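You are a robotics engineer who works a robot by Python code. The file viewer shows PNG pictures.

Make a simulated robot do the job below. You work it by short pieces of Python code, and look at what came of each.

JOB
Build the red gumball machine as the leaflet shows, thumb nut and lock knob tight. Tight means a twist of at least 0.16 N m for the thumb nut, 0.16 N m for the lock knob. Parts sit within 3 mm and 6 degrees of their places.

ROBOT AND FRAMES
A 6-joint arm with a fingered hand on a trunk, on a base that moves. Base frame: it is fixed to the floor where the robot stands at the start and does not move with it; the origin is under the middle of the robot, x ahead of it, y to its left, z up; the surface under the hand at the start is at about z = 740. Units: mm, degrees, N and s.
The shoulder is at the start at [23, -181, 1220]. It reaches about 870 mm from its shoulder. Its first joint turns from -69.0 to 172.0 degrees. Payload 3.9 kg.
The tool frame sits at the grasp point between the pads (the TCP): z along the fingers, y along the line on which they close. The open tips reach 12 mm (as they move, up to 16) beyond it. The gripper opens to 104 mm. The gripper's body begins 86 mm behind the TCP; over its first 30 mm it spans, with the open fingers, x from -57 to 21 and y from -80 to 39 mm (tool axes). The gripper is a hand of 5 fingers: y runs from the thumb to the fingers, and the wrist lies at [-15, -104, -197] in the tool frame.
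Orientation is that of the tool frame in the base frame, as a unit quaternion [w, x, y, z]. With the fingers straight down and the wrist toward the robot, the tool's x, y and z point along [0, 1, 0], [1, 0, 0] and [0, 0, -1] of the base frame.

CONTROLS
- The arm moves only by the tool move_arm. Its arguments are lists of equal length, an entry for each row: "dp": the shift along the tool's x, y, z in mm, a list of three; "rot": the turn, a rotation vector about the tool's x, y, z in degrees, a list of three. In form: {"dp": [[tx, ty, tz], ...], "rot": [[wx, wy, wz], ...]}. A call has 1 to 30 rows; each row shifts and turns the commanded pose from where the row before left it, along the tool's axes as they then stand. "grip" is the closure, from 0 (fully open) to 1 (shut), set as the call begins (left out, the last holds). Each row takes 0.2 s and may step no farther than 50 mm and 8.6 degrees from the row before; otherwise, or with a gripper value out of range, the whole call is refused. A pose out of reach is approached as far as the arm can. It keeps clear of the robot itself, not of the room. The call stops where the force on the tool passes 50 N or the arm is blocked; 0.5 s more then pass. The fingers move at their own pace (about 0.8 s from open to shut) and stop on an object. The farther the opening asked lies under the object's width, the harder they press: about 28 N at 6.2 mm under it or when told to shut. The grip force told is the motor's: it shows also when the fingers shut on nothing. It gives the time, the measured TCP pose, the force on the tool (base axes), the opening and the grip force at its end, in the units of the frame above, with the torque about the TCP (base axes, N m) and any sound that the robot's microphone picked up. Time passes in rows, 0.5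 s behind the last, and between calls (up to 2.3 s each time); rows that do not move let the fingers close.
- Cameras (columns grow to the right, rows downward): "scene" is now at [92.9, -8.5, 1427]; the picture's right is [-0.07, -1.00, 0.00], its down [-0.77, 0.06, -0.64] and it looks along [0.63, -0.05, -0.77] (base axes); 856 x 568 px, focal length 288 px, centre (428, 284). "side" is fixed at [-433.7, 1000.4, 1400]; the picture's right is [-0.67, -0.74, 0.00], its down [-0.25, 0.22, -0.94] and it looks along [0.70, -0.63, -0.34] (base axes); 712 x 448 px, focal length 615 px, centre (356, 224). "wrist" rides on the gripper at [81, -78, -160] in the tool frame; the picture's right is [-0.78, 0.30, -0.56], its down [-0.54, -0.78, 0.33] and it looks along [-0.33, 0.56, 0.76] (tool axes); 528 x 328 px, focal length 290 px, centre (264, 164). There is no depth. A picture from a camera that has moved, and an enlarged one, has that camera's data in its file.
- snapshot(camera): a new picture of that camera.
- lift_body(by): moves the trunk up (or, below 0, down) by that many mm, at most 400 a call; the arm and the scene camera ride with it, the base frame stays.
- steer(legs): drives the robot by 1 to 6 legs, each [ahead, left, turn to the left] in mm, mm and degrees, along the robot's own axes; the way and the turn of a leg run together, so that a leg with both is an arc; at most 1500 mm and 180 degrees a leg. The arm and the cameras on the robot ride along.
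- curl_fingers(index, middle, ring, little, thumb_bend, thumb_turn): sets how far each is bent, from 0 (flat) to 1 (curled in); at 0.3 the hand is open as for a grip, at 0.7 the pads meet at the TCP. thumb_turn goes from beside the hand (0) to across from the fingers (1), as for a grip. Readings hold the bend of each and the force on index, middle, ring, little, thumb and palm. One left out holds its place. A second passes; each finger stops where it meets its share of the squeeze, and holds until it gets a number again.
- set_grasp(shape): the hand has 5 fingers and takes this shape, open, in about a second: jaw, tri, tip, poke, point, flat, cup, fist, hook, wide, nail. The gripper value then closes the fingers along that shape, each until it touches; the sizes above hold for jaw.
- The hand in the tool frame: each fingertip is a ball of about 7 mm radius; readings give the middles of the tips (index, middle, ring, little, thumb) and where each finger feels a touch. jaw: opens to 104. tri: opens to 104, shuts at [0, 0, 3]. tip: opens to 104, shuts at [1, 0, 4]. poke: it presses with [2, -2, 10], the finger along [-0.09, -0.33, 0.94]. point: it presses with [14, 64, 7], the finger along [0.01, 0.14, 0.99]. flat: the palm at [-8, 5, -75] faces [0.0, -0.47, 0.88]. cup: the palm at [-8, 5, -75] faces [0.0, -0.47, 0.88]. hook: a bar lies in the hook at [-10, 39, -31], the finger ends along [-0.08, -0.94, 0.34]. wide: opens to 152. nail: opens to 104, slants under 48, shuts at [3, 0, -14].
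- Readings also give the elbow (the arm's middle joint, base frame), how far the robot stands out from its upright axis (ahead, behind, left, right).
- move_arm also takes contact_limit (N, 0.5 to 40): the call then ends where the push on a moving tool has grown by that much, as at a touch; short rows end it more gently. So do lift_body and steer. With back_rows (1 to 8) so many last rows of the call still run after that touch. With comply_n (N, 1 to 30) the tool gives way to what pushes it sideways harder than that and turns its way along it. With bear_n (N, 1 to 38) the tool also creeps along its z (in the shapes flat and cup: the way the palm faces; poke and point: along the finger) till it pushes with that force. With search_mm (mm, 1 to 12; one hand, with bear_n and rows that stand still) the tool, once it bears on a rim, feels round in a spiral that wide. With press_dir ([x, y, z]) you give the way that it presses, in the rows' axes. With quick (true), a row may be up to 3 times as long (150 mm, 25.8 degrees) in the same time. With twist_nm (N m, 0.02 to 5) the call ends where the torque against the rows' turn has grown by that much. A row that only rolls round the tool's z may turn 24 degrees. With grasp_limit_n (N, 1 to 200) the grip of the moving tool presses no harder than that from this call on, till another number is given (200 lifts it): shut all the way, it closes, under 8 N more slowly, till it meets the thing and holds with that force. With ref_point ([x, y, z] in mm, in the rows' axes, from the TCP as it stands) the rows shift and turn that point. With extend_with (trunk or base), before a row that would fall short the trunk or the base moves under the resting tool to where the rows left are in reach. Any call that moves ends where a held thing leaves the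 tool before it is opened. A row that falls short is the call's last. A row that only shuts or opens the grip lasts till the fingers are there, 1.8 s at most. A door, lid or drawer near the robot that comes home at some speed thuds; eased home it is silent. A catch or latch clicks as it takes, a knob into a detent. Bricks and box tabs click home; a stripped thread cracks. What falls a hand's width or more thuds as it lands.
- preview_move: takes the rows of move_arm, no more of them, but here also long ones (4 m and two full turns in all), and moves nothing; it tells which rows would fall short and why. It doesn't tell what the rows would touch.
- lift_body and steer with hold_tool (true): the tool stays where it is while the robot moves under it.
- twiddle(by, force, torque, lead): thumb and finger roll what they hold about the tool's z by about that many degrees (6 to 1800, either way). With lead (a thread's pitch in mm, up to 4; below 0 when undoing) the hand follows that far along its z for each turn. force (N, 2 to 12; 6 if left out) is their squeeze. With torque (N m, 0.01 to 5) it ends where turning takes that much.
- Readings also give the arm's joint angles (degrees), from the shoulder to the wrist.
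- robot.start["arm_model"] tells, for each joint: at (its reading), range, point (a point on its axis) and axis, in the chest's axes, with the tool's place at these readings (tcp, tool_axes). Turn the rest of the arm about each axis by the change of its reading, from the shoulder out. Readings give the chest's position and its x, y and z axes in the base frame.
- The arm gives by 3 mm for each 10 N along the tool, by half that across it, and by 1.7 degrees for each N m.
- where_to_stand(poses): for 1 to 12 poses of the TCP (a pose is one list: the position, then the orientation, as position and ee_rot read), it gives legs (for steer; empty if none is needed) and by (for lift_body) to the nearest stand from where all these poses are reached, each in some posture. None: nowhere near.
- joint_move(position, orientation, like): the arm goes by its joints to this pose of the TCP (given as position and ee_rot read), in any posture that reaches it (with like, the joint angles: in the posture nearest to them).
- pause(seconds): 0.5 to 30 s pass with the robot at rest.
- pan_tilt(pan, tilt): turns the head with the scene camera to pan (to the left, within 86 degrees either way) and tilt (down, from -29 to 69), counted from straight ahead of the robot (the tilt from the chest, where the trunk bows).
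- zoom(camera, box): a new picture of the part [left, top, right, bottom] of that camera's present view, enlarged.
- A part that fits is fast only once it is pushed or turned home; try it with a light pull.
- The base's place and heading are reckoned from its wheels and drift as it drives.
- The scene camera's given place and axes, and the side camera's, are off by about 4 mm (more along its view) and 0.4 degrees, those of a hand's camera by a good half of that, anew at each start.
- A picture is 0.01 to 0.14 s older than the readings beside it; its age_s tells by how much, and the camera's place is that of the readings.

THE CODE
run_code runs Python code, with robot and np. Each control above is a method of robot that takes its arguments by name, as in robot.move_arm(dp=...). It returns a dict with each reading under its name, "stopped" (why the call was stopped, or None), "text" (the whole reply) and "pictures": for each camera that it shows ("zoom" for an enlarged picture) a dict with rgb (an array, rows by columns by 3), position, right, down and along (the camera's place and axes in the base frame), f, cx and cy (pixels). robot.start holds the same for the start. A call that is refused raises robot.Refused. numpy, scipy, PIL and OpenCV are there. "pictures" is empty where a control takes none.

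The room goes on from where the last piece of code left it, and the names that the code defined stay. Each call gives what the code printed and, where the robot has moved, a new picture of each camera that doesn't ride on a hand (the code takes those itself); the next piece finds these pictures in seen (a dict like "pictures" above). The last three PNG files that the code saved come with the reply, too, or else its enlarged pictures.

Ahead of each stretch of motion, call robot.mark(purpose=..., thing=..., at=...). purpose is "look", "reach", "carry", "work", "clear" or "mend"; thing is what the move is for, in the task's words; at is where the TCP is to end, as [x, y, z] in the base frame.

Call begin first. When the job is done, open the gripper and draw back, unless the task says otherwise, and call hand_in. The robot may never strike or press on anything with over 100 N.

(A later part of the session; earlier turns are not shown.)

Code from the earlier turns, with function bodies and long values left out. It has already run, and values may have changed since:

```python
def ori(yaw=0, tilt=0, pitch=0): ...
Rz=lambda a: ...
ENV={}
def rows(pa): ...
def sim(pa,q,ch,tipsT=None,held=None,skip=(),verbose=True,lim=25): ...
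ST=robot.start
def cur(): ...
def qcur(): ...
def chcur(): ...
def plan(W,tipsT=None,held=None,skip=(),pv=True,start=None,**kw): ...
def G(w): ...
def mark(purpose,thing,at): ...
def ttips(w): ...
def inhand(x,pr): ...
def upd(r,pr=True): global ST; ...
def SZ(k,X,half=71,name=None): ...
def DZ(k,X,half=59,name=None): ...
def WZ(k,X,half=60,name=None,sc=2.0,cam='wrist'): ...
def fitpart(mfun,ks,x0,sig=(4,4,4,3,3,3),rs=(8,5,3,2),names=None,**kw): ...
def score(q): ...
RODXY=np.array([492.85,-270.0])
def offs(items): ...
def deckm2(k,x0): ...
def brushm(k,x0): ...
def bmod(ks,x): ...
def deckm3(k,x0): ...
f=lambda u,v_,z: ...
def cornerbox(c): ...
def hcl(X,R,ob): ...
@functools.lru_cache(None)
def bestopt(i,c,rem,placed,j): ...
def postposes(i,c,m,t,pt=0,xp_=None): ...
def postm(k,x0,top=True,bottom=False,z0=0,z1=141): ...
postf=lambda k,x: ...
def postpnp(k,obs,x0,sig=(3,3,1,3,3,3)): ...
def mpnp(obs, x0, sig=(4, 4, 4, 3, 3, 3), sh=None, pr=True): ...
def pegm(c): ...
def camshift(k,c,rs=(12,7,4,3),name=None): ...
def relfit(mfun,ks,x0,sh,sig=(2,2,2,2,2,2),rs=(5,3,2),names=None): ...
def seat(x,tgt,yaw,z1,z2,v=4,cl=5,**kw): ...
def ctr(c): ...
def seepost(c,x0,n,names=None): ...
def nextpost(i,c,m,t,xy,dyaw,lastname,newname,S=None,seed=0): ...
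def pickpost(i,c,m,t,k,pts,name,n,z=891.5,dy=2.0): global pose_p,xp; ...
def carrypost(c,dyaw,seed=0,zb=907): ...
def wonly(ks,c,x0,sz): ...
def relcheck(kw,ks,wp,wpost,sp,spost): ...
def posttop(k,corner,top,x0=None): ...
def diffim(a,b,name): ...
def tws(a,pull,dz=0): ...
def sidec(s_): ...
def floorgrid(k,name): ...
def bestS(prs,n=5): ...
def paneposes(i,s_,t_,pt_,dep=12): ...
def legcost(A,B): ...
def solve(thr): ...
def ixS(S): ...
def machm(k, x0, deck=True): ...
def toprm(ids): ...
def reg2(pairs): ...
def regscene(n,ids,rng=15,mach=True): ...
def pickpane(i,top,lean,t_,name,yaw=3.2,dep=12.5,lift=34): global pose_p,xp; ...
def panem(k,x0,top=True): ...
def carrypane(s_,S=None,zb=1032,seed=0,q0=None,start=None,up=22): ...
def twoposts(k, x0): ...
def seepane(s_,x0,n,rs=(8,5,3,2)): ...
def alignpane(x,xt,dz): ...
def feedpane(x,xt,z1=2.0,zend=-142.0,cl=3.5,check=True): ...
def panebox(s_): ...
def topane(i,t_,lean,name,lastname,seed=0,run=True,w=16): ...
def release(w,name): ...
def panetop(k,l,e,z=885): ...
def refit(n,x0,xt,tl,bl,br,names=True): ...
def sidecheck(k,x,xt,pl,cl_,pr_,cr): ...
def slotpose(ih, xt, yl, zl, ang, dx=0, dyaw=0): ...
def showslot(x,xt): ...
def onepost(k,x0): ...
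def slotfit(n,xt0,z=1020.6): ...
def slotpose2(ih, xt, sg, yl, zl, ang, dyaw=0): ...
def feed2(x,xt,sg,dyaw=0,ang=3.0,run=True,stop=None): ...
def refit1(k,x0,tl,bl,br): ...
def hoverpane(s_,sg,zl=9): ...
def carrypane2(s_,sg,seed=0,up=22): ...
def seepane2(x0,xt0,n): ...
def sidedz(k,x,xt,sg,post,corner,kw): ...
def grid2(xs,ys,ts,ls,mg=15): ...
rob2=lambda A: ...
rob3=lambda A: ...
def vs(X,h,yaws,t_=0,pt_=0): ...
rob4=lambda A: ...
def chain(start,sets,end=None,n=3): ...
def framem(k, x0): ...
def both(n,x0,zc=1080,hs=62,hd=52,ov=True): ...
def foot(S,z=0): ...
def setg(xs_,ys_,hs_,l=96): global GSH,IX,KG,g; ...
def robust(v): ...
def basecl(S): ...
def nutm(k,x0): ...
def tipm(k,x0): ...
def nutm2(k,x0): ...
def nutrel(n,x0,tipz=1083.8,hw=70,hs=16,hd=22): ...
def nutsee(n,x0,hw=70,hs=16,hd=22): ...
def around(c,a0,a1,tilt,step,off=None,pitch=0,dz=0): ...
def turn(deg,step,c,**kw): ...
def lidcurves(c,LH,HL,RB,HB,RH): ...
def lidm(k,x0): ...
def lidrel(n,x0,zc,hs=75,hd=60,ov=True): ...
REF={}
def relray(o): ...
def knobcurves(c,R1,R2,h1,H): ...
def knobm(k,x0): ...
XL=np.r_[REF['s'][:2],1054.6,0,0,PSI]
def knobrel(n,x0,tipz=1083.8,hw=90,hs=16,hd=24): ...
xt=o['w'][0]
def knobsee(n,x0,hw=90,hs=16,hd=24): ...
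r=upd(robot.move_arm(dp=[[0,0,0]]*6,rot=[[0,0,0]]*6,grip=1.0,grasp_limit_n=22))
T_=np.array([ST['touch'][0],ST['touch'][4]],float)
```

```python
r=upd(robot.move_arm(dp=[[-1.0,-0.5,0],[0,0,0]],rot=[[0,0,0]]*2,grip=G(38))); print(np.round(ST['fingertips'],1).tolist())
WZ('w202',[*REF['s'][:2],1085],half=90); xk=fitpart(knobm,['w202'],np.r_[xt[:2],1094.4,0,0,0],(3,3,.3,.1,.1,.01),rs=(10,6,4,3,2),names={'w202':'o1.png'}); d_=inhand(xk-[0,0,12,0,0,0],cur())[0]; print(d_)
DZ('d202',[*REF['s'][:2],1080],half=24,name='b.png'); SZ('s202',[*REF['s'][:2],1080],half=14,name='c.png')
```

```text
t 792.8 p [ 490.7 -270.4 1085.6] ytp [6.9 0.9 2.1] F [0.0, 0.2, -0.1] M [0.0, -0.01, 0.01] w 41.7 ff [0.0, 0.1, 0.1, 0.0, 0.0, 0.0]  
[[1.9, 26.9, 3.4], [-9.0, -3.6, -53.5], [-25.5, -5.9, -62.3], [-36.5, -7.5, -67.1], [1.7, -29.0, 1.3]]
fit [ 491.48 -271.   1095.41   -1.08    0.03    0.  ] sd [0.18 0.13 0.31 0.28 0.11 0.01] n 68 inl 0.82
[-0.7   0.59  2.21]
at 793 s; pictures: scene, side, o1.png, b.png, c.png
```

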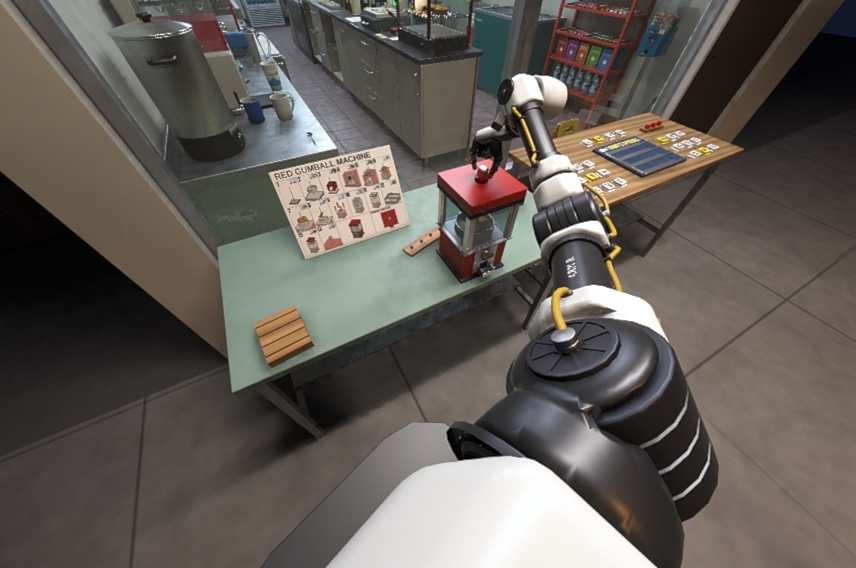

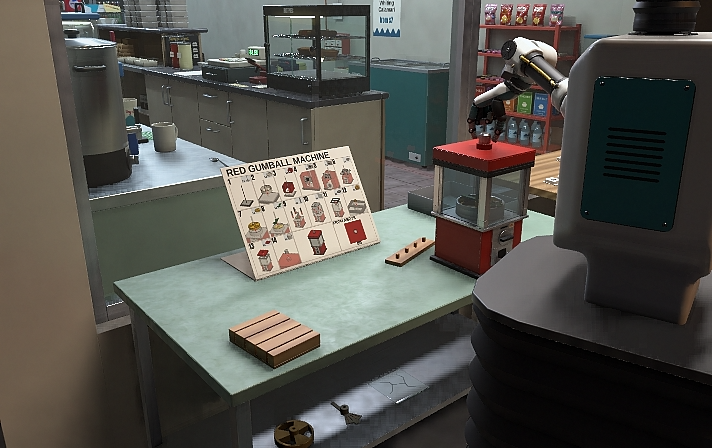

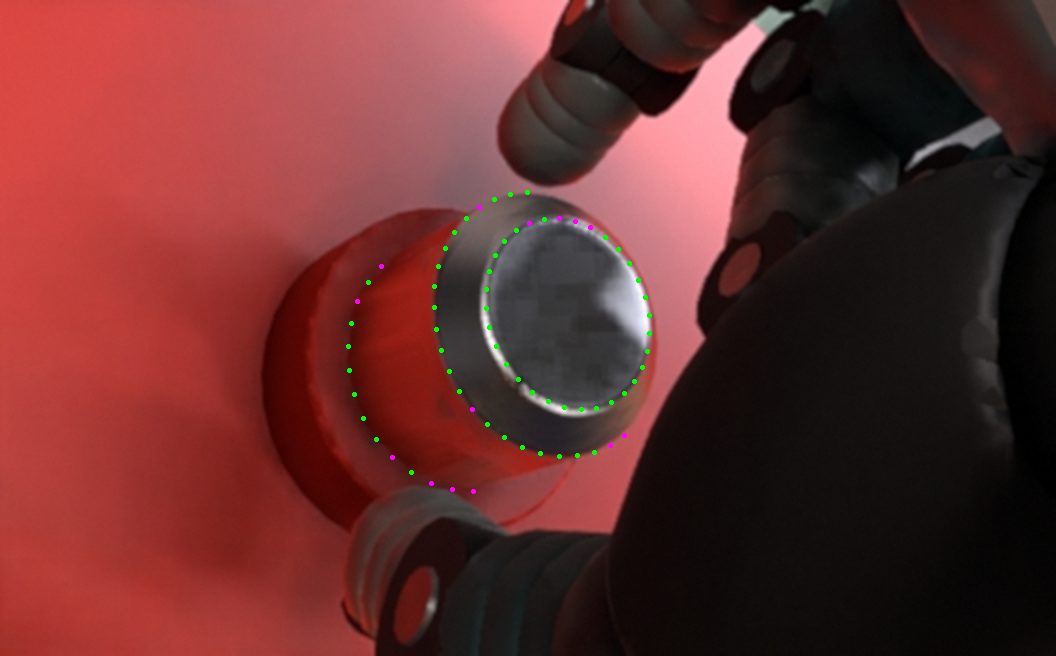

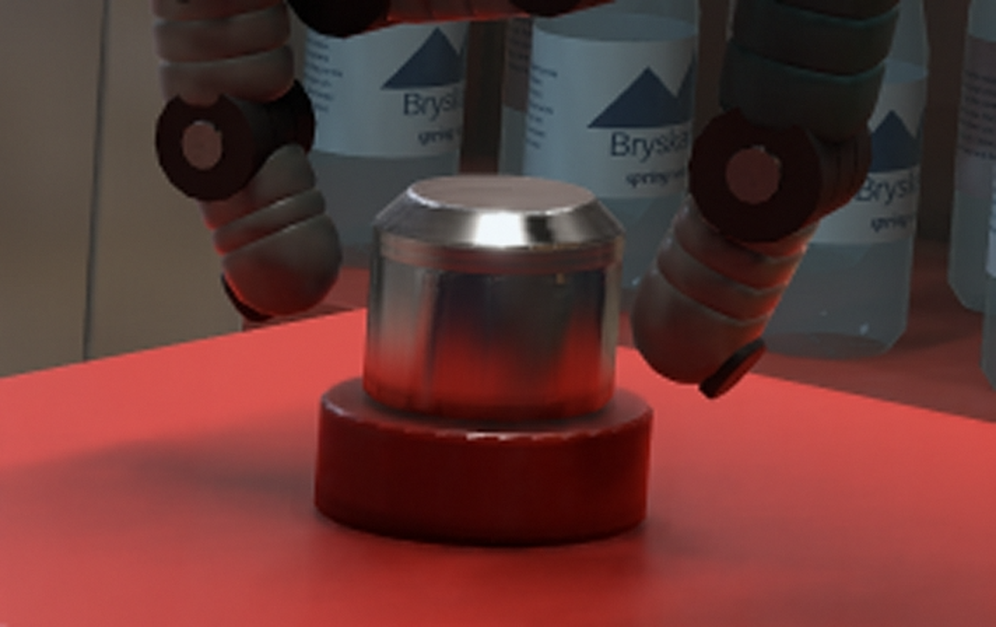

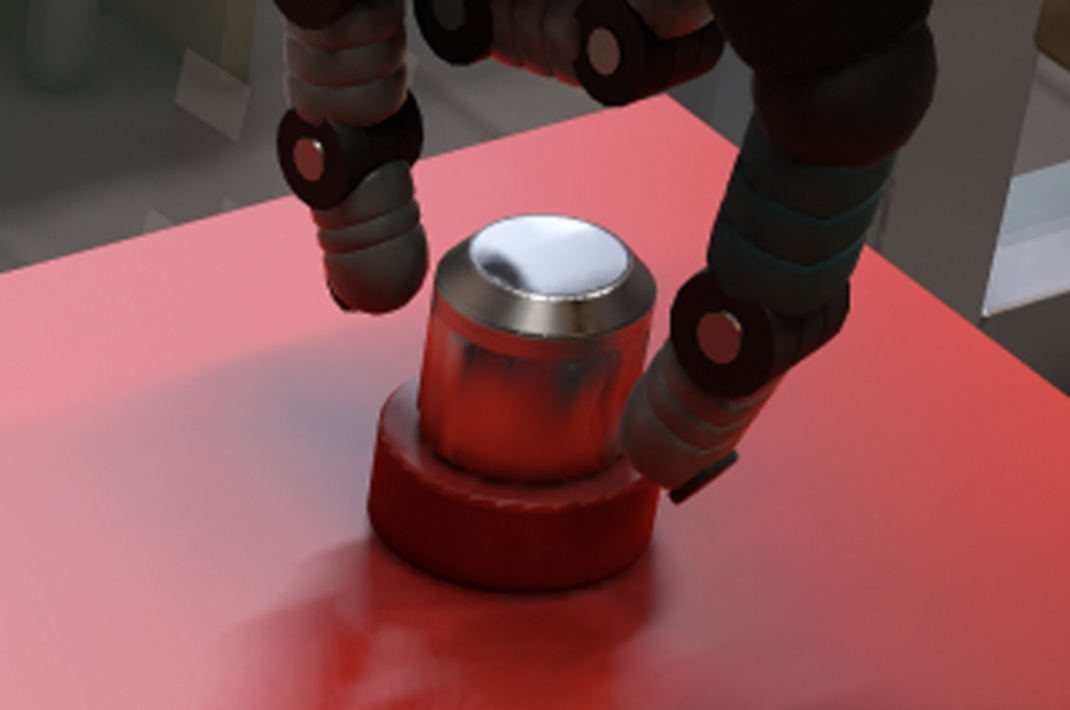

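```python
r=upd(robot.move_arm(dp=[[-1.5,1.0,0]]+[[0,0,0]]*6,rot=[[0,0,0]]*7,grip=1.0,grasp_limit_n=19)); print(ST.get('touch'),np.round(ST['fingertips'],1).tolist())
T_=np.array([ST['touch'][0],ST['touch'][4]],float); print((T_@cur()[1].T+cur()[0]).mean(0))
DZ('d203',[*REF['s'][:2],1080],half=24,name='b.png'); SZ('s203',[*REF['s'][:2],1080],half=14,name='c.png')
```

```text
t 795.2 p [ 491.4 -273.1 1085.6] ytp [6.9 0.9 2. ] F [0.3, 2.1, 0.5] M [0.02, 0.02, 0.04] w 23.2 ff [17.7, 0.2, 0.1, 0.0, 16.7, 0.0]  {'mean force': [0.21, 0.51, -0.14]}
[[0.0, 15.0, 3.8], None, None, None, [1.0, -15.8, 2.7]] [[0.4, 17.6, 4.7], [-8.9, -2.0, -59.3], [-25.1, -4.7, -64.6], [-36.7, -6.0, -69.6], [-1.1, -20.5, 2.0]]
[ 491.09 -272.58 1082.35]
at 795 s; pictures: scene, side, b.png, c.png
```

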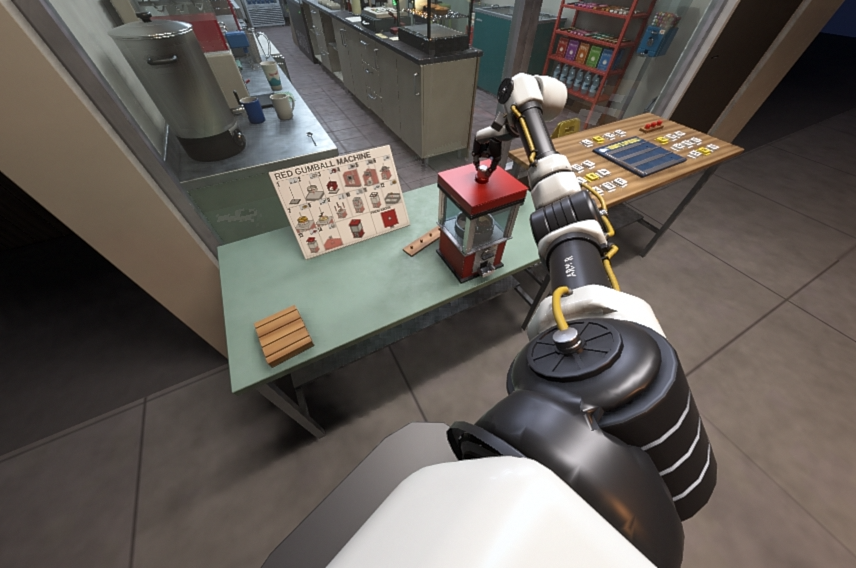

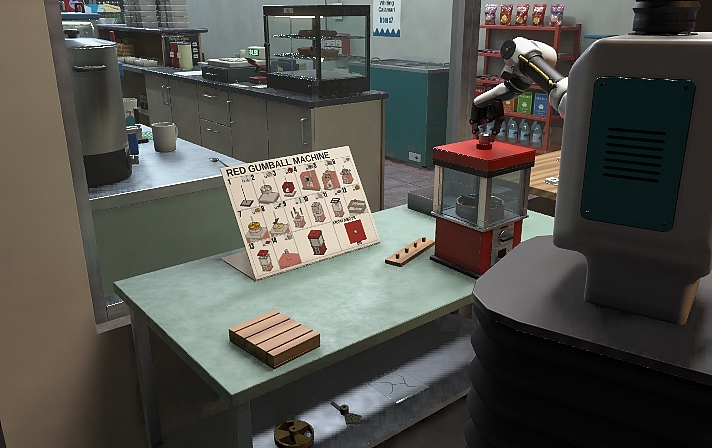

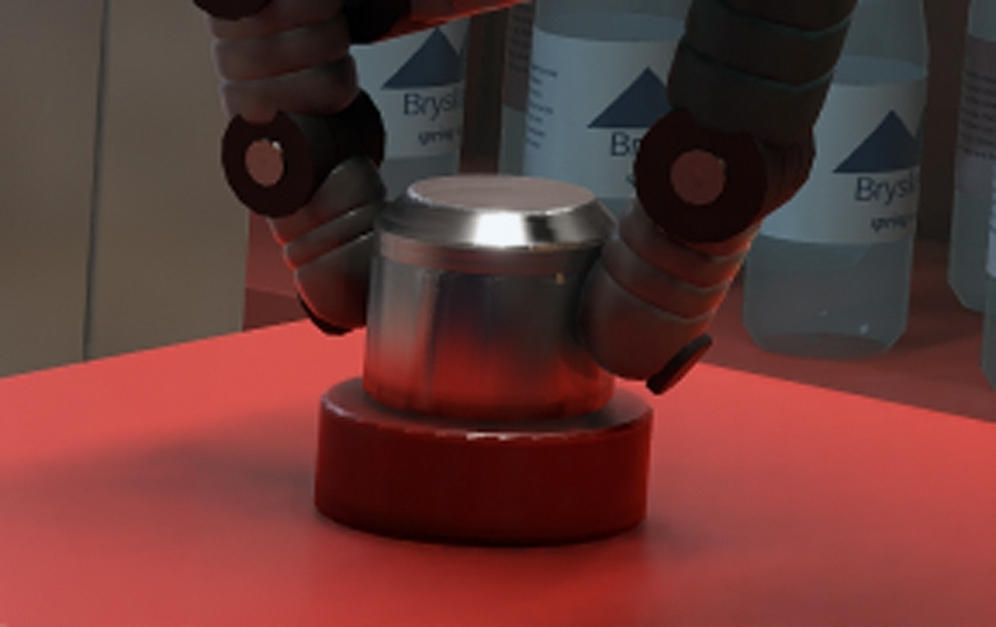

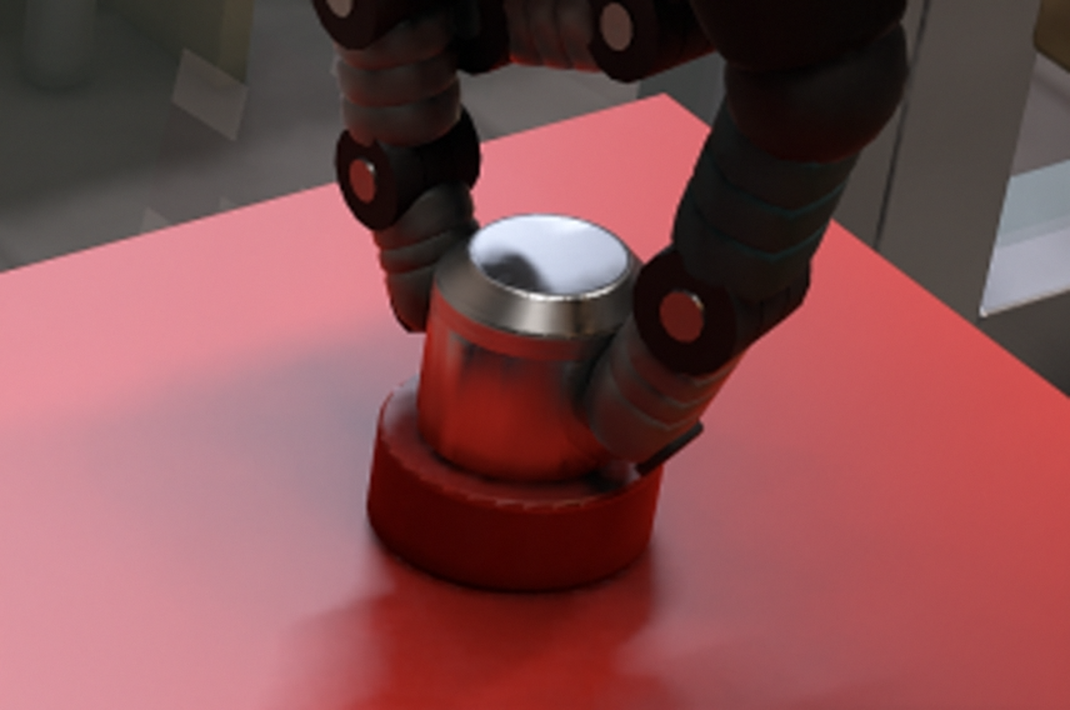

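```python
r=turn(-42,1.5,np.array([491.2,-272.4]),twist_nm=0.2); print(ST.get('touch'),np.round(ST['fingertips'],1).tolist()); print(r['stopped'], r['text'][-200:])
DZ('d204',[*REF['s'][:2],1080],half=24,name='b.png'); SZ('s204',[*REF['s'][:2],1080],half=14,name='c.png')
SZ('s204l',[*RODXY,1040],half=62); fitpart(lidm,['s204l'],XL+[-1,1,1.3,0,0,0],(2,2,1,1,1,2),rs=(8,6,4,3,2),names={'s204l':'o1.png'});
```

```text
t 803.3 p [ 492.2 -272.1 1086.1] ytp [-33.8   0.8   2. ] F [-2.7, -0.9, 0.4] M [-0.01, 0.01, 0.2] w 21.6 ff [15.7, 0.1, 0.0, 0.1, 17.7, 0.0] STOP:stopped in row 28: the torque grew by the amount asked; the commanded pose is now the measured one 
[[0.9, 13.3, 2.4], None, None, None, [-1.4, -14.8, 3.0]] [[0.5, 16.8, 4.3], [-8.9, -2.0, -59.3], [-25.5, -3.7, -66.1], [-36.3, -5.7, -70.4], [-1.8, -19.1, 3.1]]
stopped in row 28: the torque grew by the amount asked; the commanded pose is now the measured one  0.1975, -0.0136], [-0.1975, 0.9803, 0.0023], [0.0138, 0.0004, 0.9999]]
head pan, tilt: [-44.9, 50.0]
stopped in row 28: the torque grew by the amount asked; the commanded pose is now the measured one
fit [ 491.51 -270.59 1056.08    0.16    0.01   -3.6 ] sd [0.69 0.58 0.53 0.11 0.07 0.1 ] n 88 inl 0.82
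at 803 s; pictures: scene, side, b.png, c.png, o1.png
```

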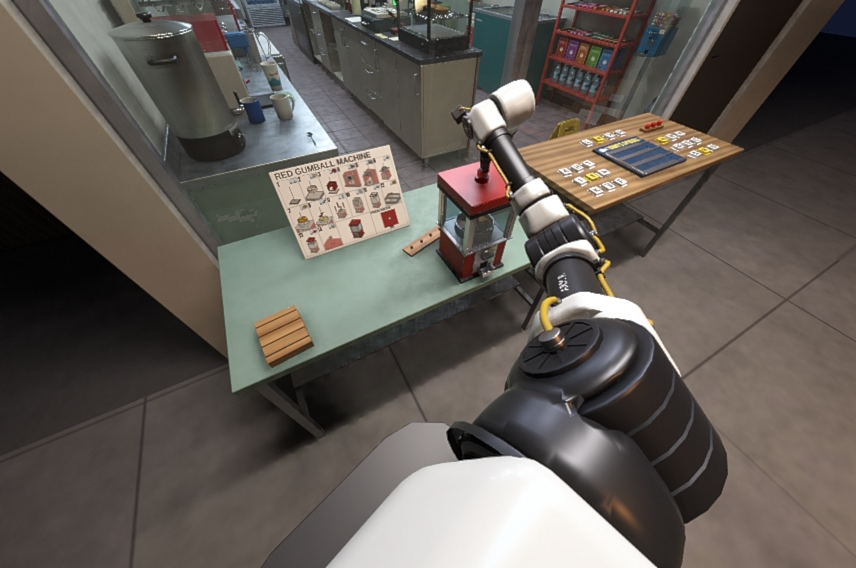

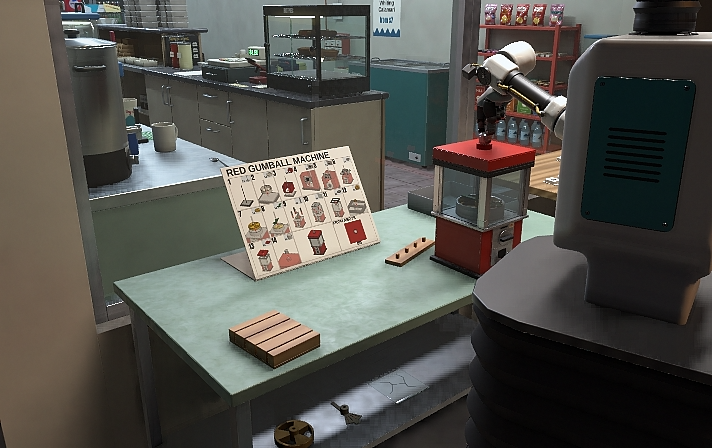

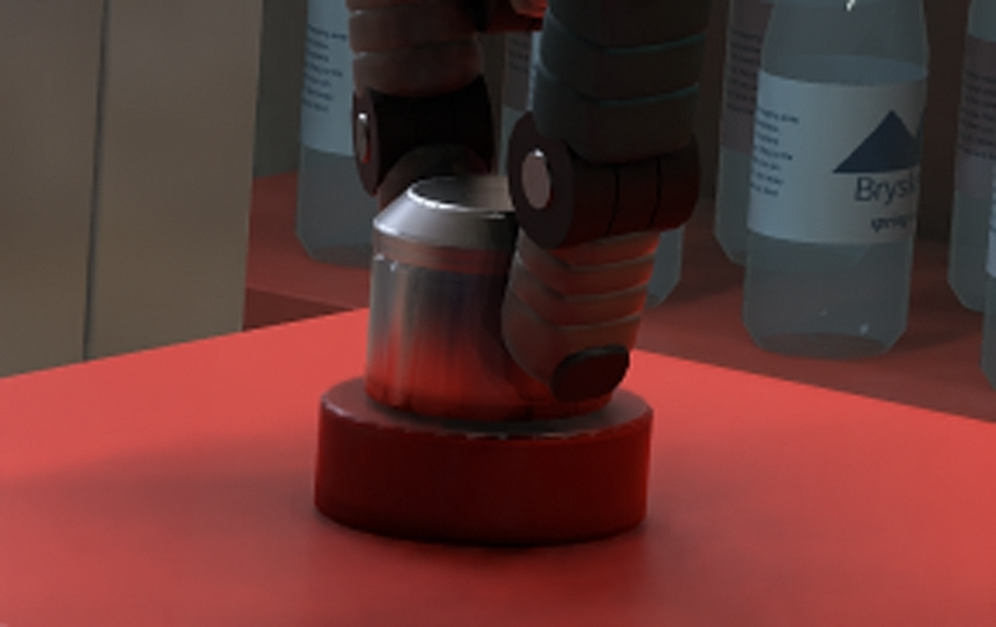

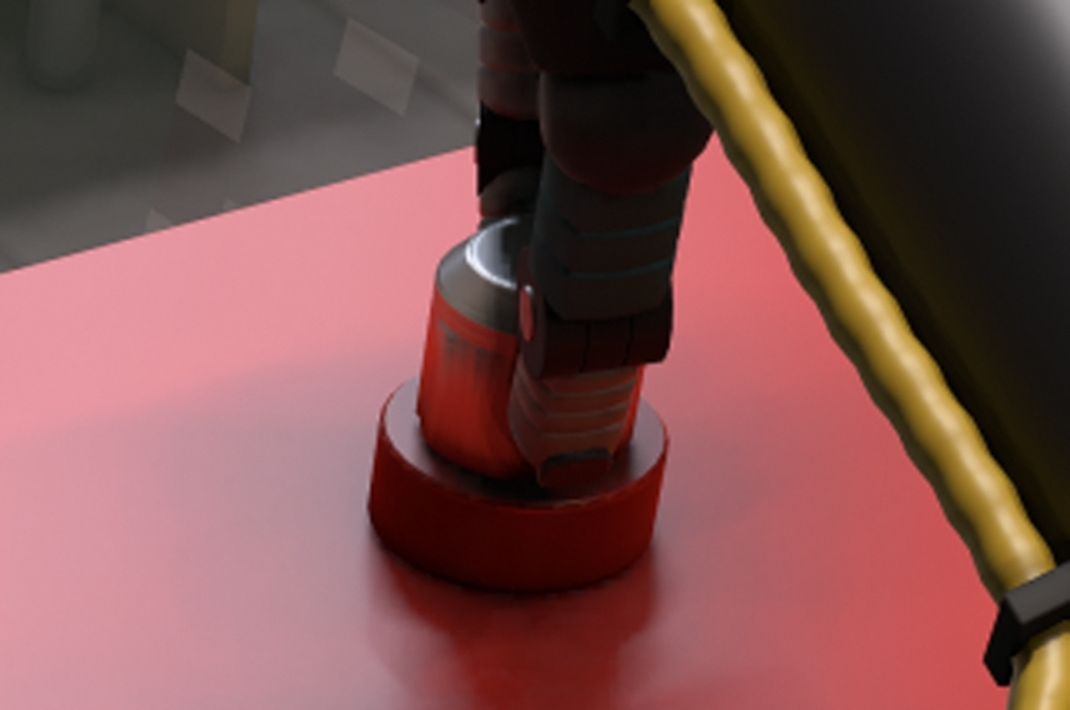

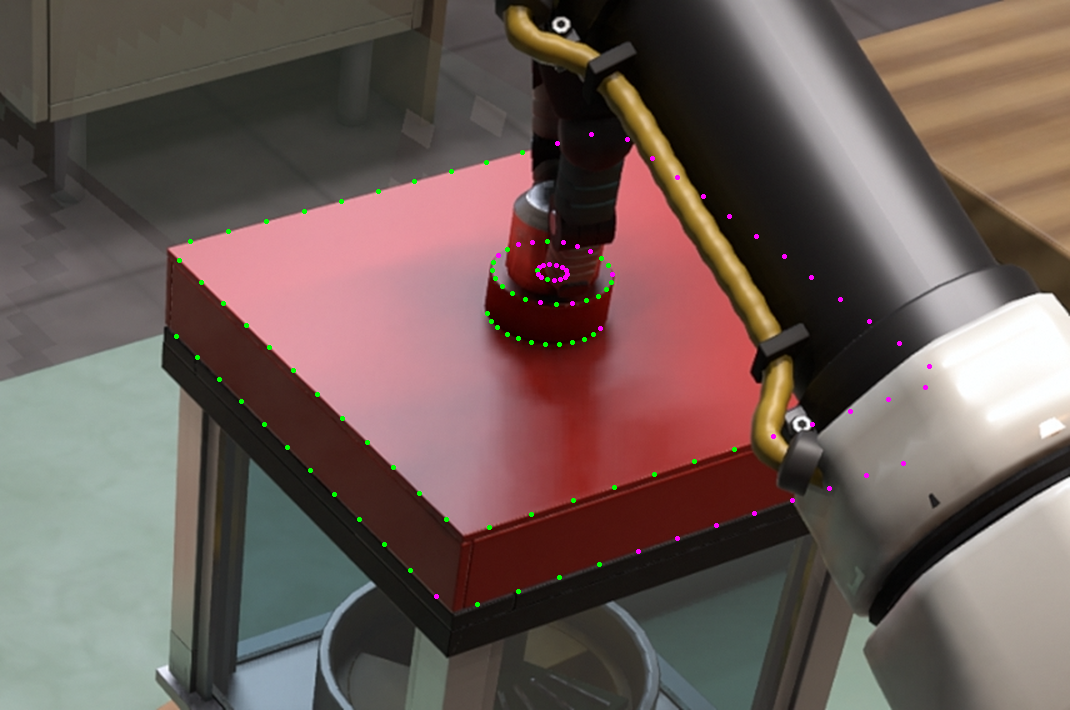

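```python
p0,R0=cur(); c=np.r_[491.7,-272,p0[2]]; Q=[Rz(a) for a in np.linspace(0,-28,15)]; pa=(np.array([c+q@(p0-c) for q in Q]),np.array([q@R0 for q in Q]))
o_=sim(pa,qcur(),chcur(),ST['fingertips'],skip=('rod','bosson','lidon'),lim=90); print(score(o_['Q'])[0].round())
dp,rot=rows(pa); print(robot.preview_move(dp=dp,rot=rot)['text']); print(ST["joints allow a turn about the tool's z of"])
```

```text
rows 14 err 0.0 dq 2 |q6| 79 self 186 marg [103.  69.  60. 134.  26. 124.] end [ 46.  46.  62.   4. -89.  48.] {'arm': {}, 'hand': {'cpostFL': 86.0, 'cpostBR': 86.3, 'cpaneR': 80.2, 'cpaneB': 81.7, 'cpaneL': 81.8, 'cpaneF': 78.4, 'frametop': 47.5, 'nuton': 35.5}}
[36. 35. 34. 34. 33. 32. 31. 31. 30. 29. 29. 28. 28. 27. 26.]
every row is in reach
fingertips at the last pose, as now bent (base frame): [[491.0, -297.0, 1083.0], [472.0, -282.0, 1145.0], [457.0, -287.0, 1151.0], [445.0, -291.0, 1156.0], [473.0, -265.0, 1082.0]]
[70.0, -50.0]
at 803 s; pictures: scene, side
```

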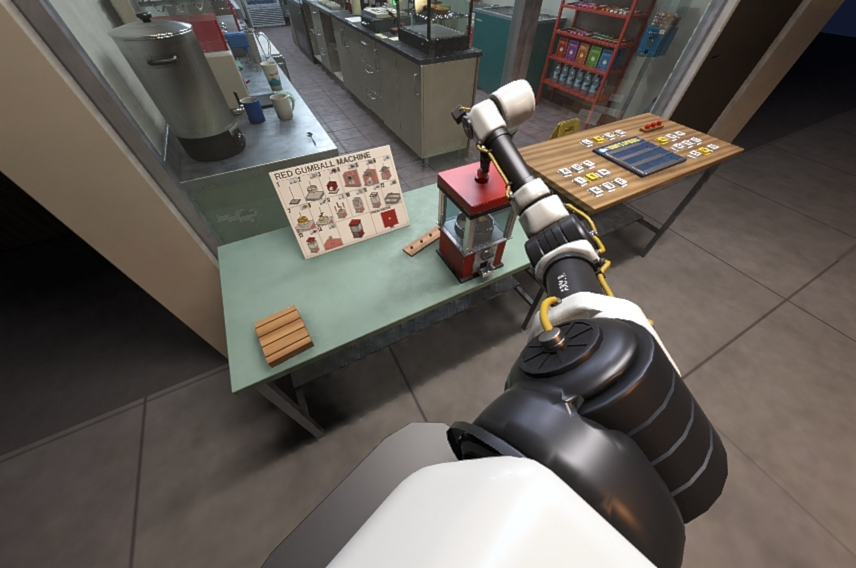

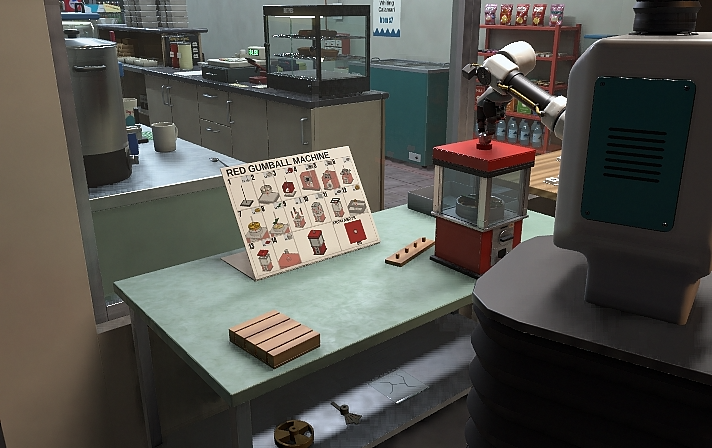

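```python
r=turn(-18,1.5,np.array([491.2,-272.2]),twist_nm=0.07); print(ST.get('touch'),np.round(ST['fingertips'],1).tolist()); print(r['stopped'], r['text'][-200:])
DZ('d205',[*REF['s'][:2],1080],half=24,name='b.png'); SZ('s205',[*REF['s'][:2],1080],half=14,name='c.png')
```

```text
t 804.6 p [ 492.2 -272.1 1086.1] ytp [-36.    0.8   1.9] F [-4.2, 0.5, 0.1] M [0.0, 0.01, 0.29] w 21.6 ff [16.3, 0.0, 0.0, 0.0, 18.9, 0.1] STOP:stopped in row 3: the torque grew by the amount asked; the commanded pose is now the measured one 
[[0.7, 13.8, 2.3], None, None, None, [-0.3, -15.0, 1.7]] [[0.5, 16.8, 4.3], [-8.9, -2.0, -59.3], [-25.5, -3.7, -66.1], [-36.3, -5.7, -70.4], [0.3, -19.6, 2.8]]
stopped in row 3: the torque grew by the amount asked; the commanded pose is now the measured one , 0.1974, -0.0134], [-0.1974, 0.9803, 0.0024], [0.0136, 0.0003, 0.9999]]
head pan, tilt: [-44.9, 50.0]
stopped in row 3: the torque grew by the amount asked; the commanded pose is now the measured one
at 805 s; pictures: scene, side, b.png, c.png
```

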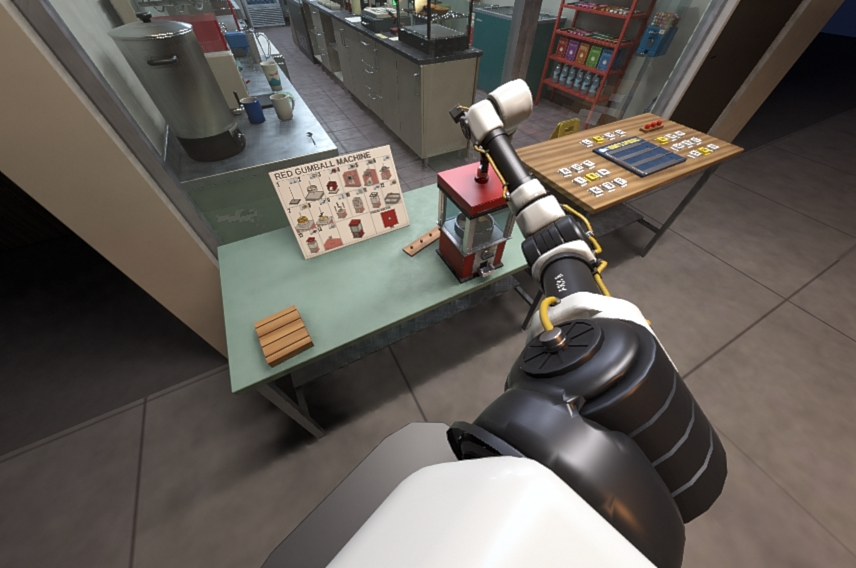

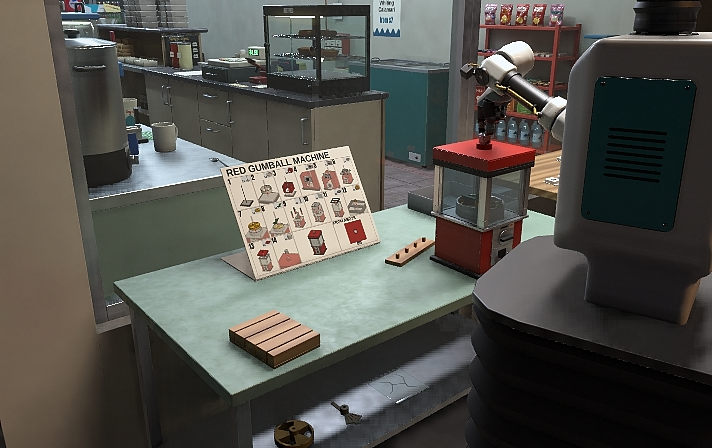

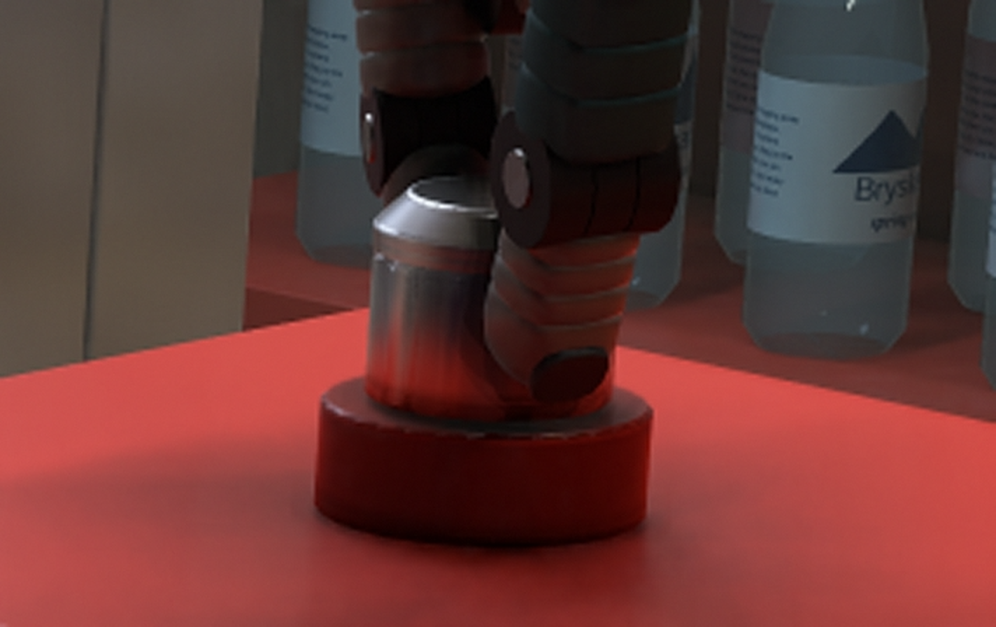

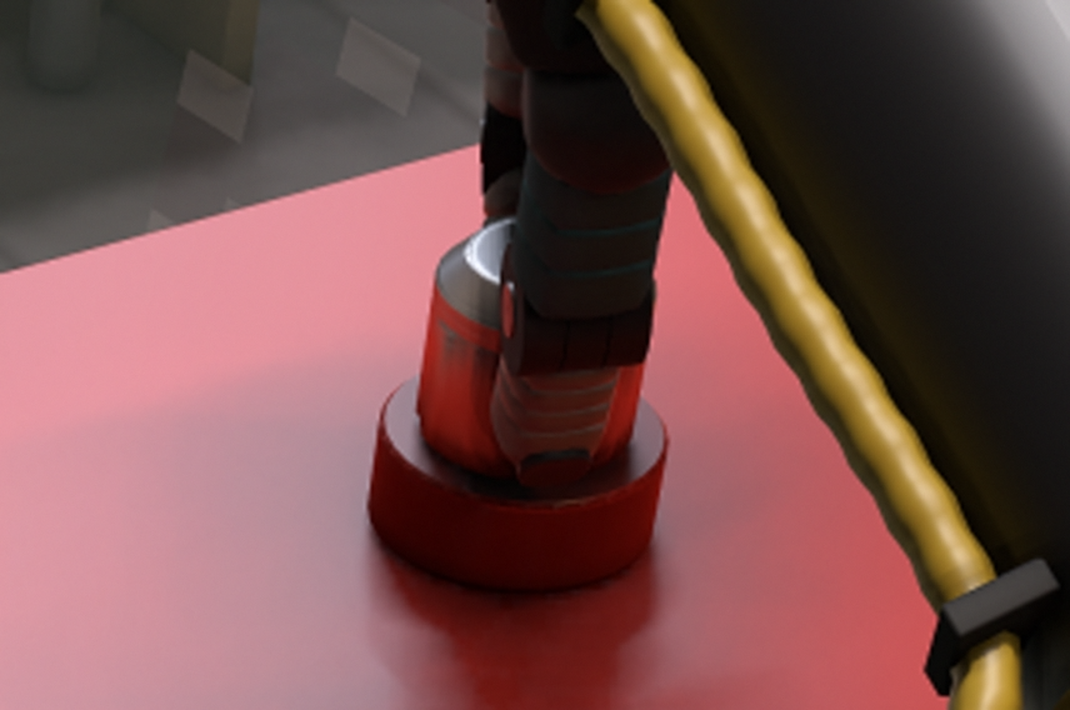

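```python
print(cur() if callable(cur) else cur)
print(list(ENV.keys()) if isinstance(ENV,dict) else type(ENV))
```

```text
(array([ 492.2 , -272.06, 1086.1 ]), array([[ 0.59,  0.81,  0.04],
       [ 0.81, -0.59, -0.01],
       [ 0.01,  0.03, -1.  ]]))
['table', 'base', 'basestep', 'rod', 'tray', 'prack', 'panerack', 'leaf0', 'leaf1', 'leaf2', 'leaf3', 'leaf4', 'leaf5', 'table2', 'body', 'bodyfront', 'deck', 'deckring', 'deckpeg0', 'deckpeg1', 'deckpeg2', 'deckpeg3', 'wheelon', 'wheelonhub', 'brushon', 'brushonfan', 'cpostFR', 'cpostFL', 'cpostBL', 'cpostBR', 'cpaneR', 'cpaneB', 'cpaneL', 'cpaneF', 'frametop', 'nuton', 'lidon', 'bosson']
at 805 s; pictures: none, as the robot has not moved
```

```python
p0,R0=cur()
W=[(p0+[0,0,75],R0),(np.array([370,-170,1215.]),ori(-30))]
pa=plan(W,tipsT=ttips(50),v=35,blend=30)
print(pa[0].round(0))
```

```text
rows 10 err 77.6 dq 20 |q6| 80 self 202 marg [ 82.  59.  28.  94.  18. 109.] end [ 23.  88. 116.  70. -97.  63.] {'arm': {}, 'hand': {'rod': 20.4, 'lidon': 16.1, 'bosson': 8.3}}
preview: would fall short: row 6, 7, 8, 9, 10 (row 6: the arm can't take that pose from this posture; short by 7.0 mm and 0.0 degrees; the last pose is in reach with the trunk moved by -100.0 mm; with extend_with the robot looks for a place from which the rows are in reach)
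fingertips at the last pose, as now bent (base frame): [[381.0, -182.0, 1211.0], [360.0, -180.0, 1274.0], [350.0, -192.0, 1281.0], [342.0, -202.0, 1286.0], [350.0, -162.0, 1212.0]]
[[ 492. -272. 1086.]
 [ 492. -272. 1099.]
 [ 492. -272. 1119.]
 [ 490. -271. 1146.]
 [ 474. -257. 1169.]
 [ 451. -238. 1179.]
 [ 428. -219. 1189.]
 [ 406. -200. 1199.]
 [ 389. -186. 1207.]
 [ 377. -176. 1212.]
 [ 370. -170. 1215.]]
at 805 s; pictures: scene, side
```

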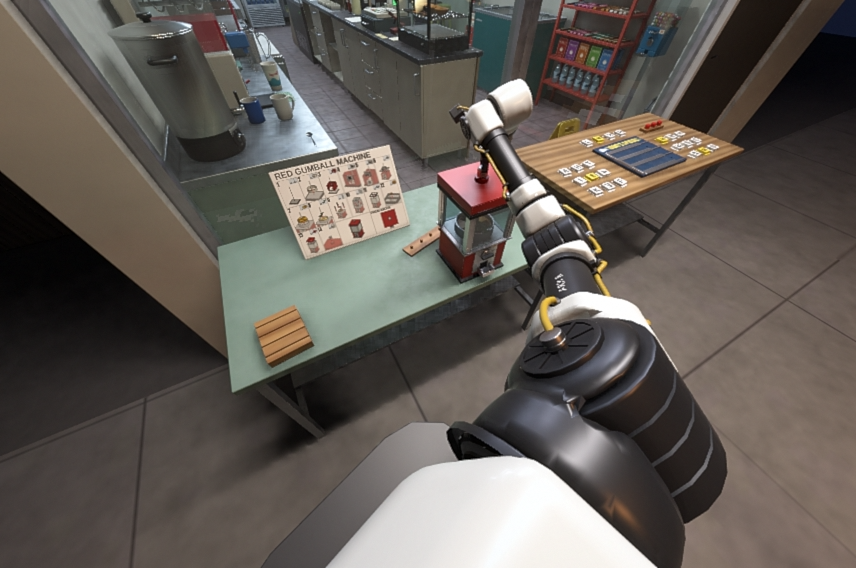

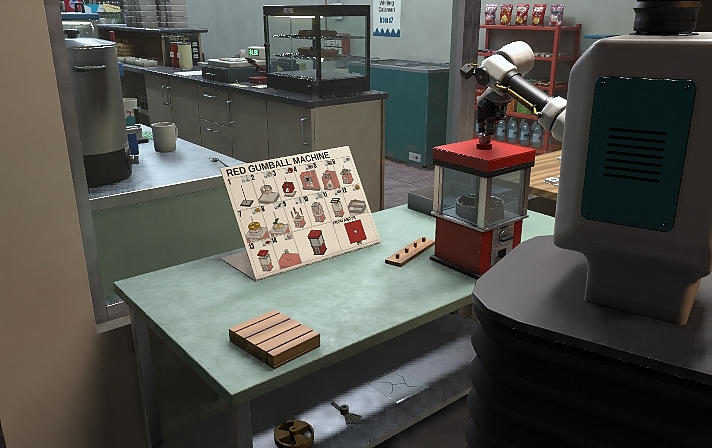

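```python
from PIL import Image
z1=robot.zoom(camera='side',box=[240,360,440,448])['pictures']['zoom']['rgb']
z2=robot.zoom(camera='side',box=[400,120,570,290])['pictures']['zoom']['rgb']
Image.fromarray(z1).save('f1.png'); Image.fromarray(z2).save('f2.png')
Image.fromarray(robot.start['pictures']['side']['rgb']).save('f3.png')
print(z1.shape,z2.shape)
```

```text
(448, 712, 3) (448, 712, 3)
at 805 s; pictures: f1.png, f2.png, f3.png
```

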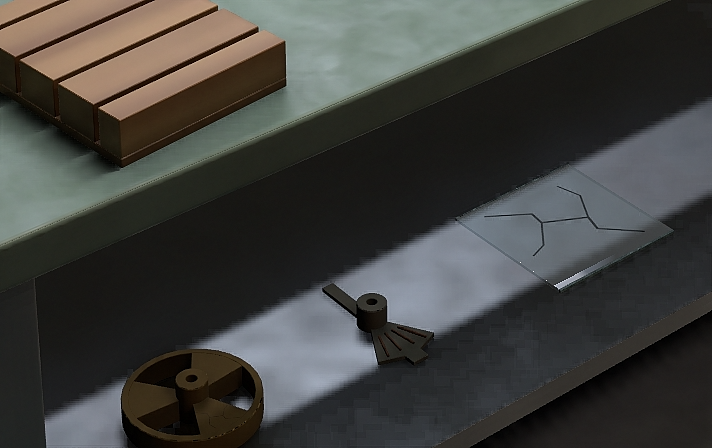

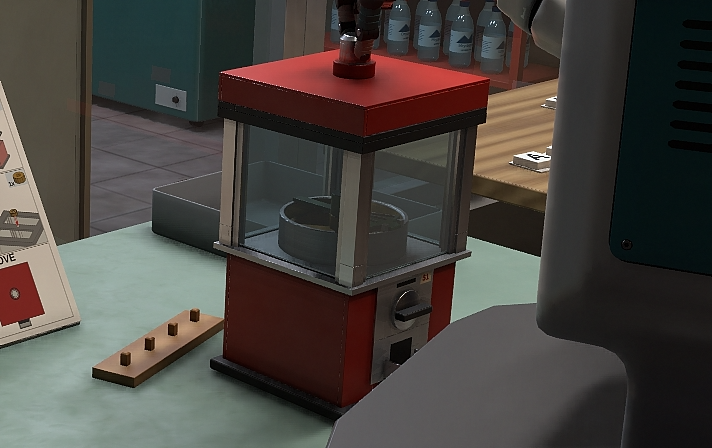

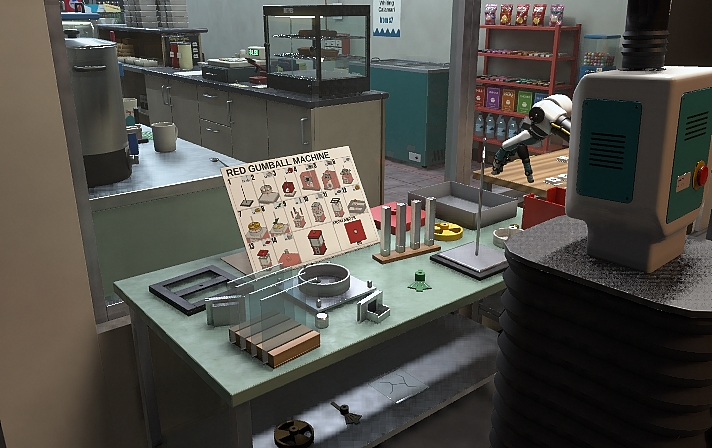

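```python
p0,R0=cur()
for tgt,pit in (((370,-180,1170.),25),((360,-170,1165.),35)):
    W=[(p0+[0,0,62],R0),(np.array(tgt),ori(-36,0,pit))]
    pa=plan(W,tipsT=ttips(50),v=35,blend=25)
    print(pa[0].round(0).tolist())
```

```text
rows 9 err 180.2 dq 25 |q6| 77 self 202 marg [ 72.  70.   7. 121.  12.  91.] end [   6.   74.  137.   40. -102.   81.] {'arm': {}, 'hand': {'rod': 20.4, 'lidon': 16.1, 'bosson': 8.3}}
preview: would fall short: row 5, 6, 7, 8, 9 (row 5: the arm can't take that pose from this posture; short by 31.0 mm and 5.0 degrees; the last pose is in reach with the trunk moved by -250.0 mm; with extend_with the robot looks for a place from which the rows are in reach)
fingertips at the last pose, as now bent (base frame): [[380.0, -193.0, 1173.0], [339.0, -173.0, 1222.0], [326.0, -183.0, 1227.0], [316.0, -190.0, 1232.0], [353.0, -173.0, 1158.0]]
[[492.0, -272.0, 1086.0], [492.0, -272.0, 1099.0], [492.0, -272.0, 1120.0], [485.0, -267.0, 1145.0], [460.0, -248.0, 1154.0], [435.0, -229.0, 1158.0], [410.0, -210.0, 1163.0], [391.0, -196.0, 1166.0], [377.0, -186.0, 1169.0], [370.0, -180.0, 1170.0]]
rows 10 err 154.5 dq 31 |q6| 71 self 197 marg [ 60.  65.  10. 119.   9.  99.] end [ -6.  62. 134.  -3. -99.  73.] {'arm': {}, 'hand': {'rod': 20.4, 'lidon': 16.1, 'bosson': 8.3}}
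preview: would fall short: row 5, 6, 7, 8, 9, 10 (row 5: the arm can't take that pose from this posture; short by 29.0 mm and 6.0 degrees; the last pose is in reach with the trunk moved by -300.0 mm; with extend_with the robot looks for a place from which the rows are in reach)
fingertips at the last pose, as now bent (base frame): [[370.0, -182.0, 1171.0], [323.0, -157.0, 1212.0], [309.0, -166.0, 1216.0], [298.0, -173.0, 1220.0], [345.0, -163.0, 1151.0]]
[[492.0, -272.0, 1086.0], [492.0, -272.0, 1099.0], [492.0, -272.0, 1121.0], [484.0, -266.0, 1146.0], [462.0, -249.0, 1152.0], [440.0, -231.0, 1155.0], [417.0, -214.0, 1158.0], [396.0, -197.0, 1160.0], [378.0, -184.0, 1163.0], [367.0, -175.0, 1164.0], [360.0, -170.0, 1165.0]]
at 805 s; pictures: scene, side
```

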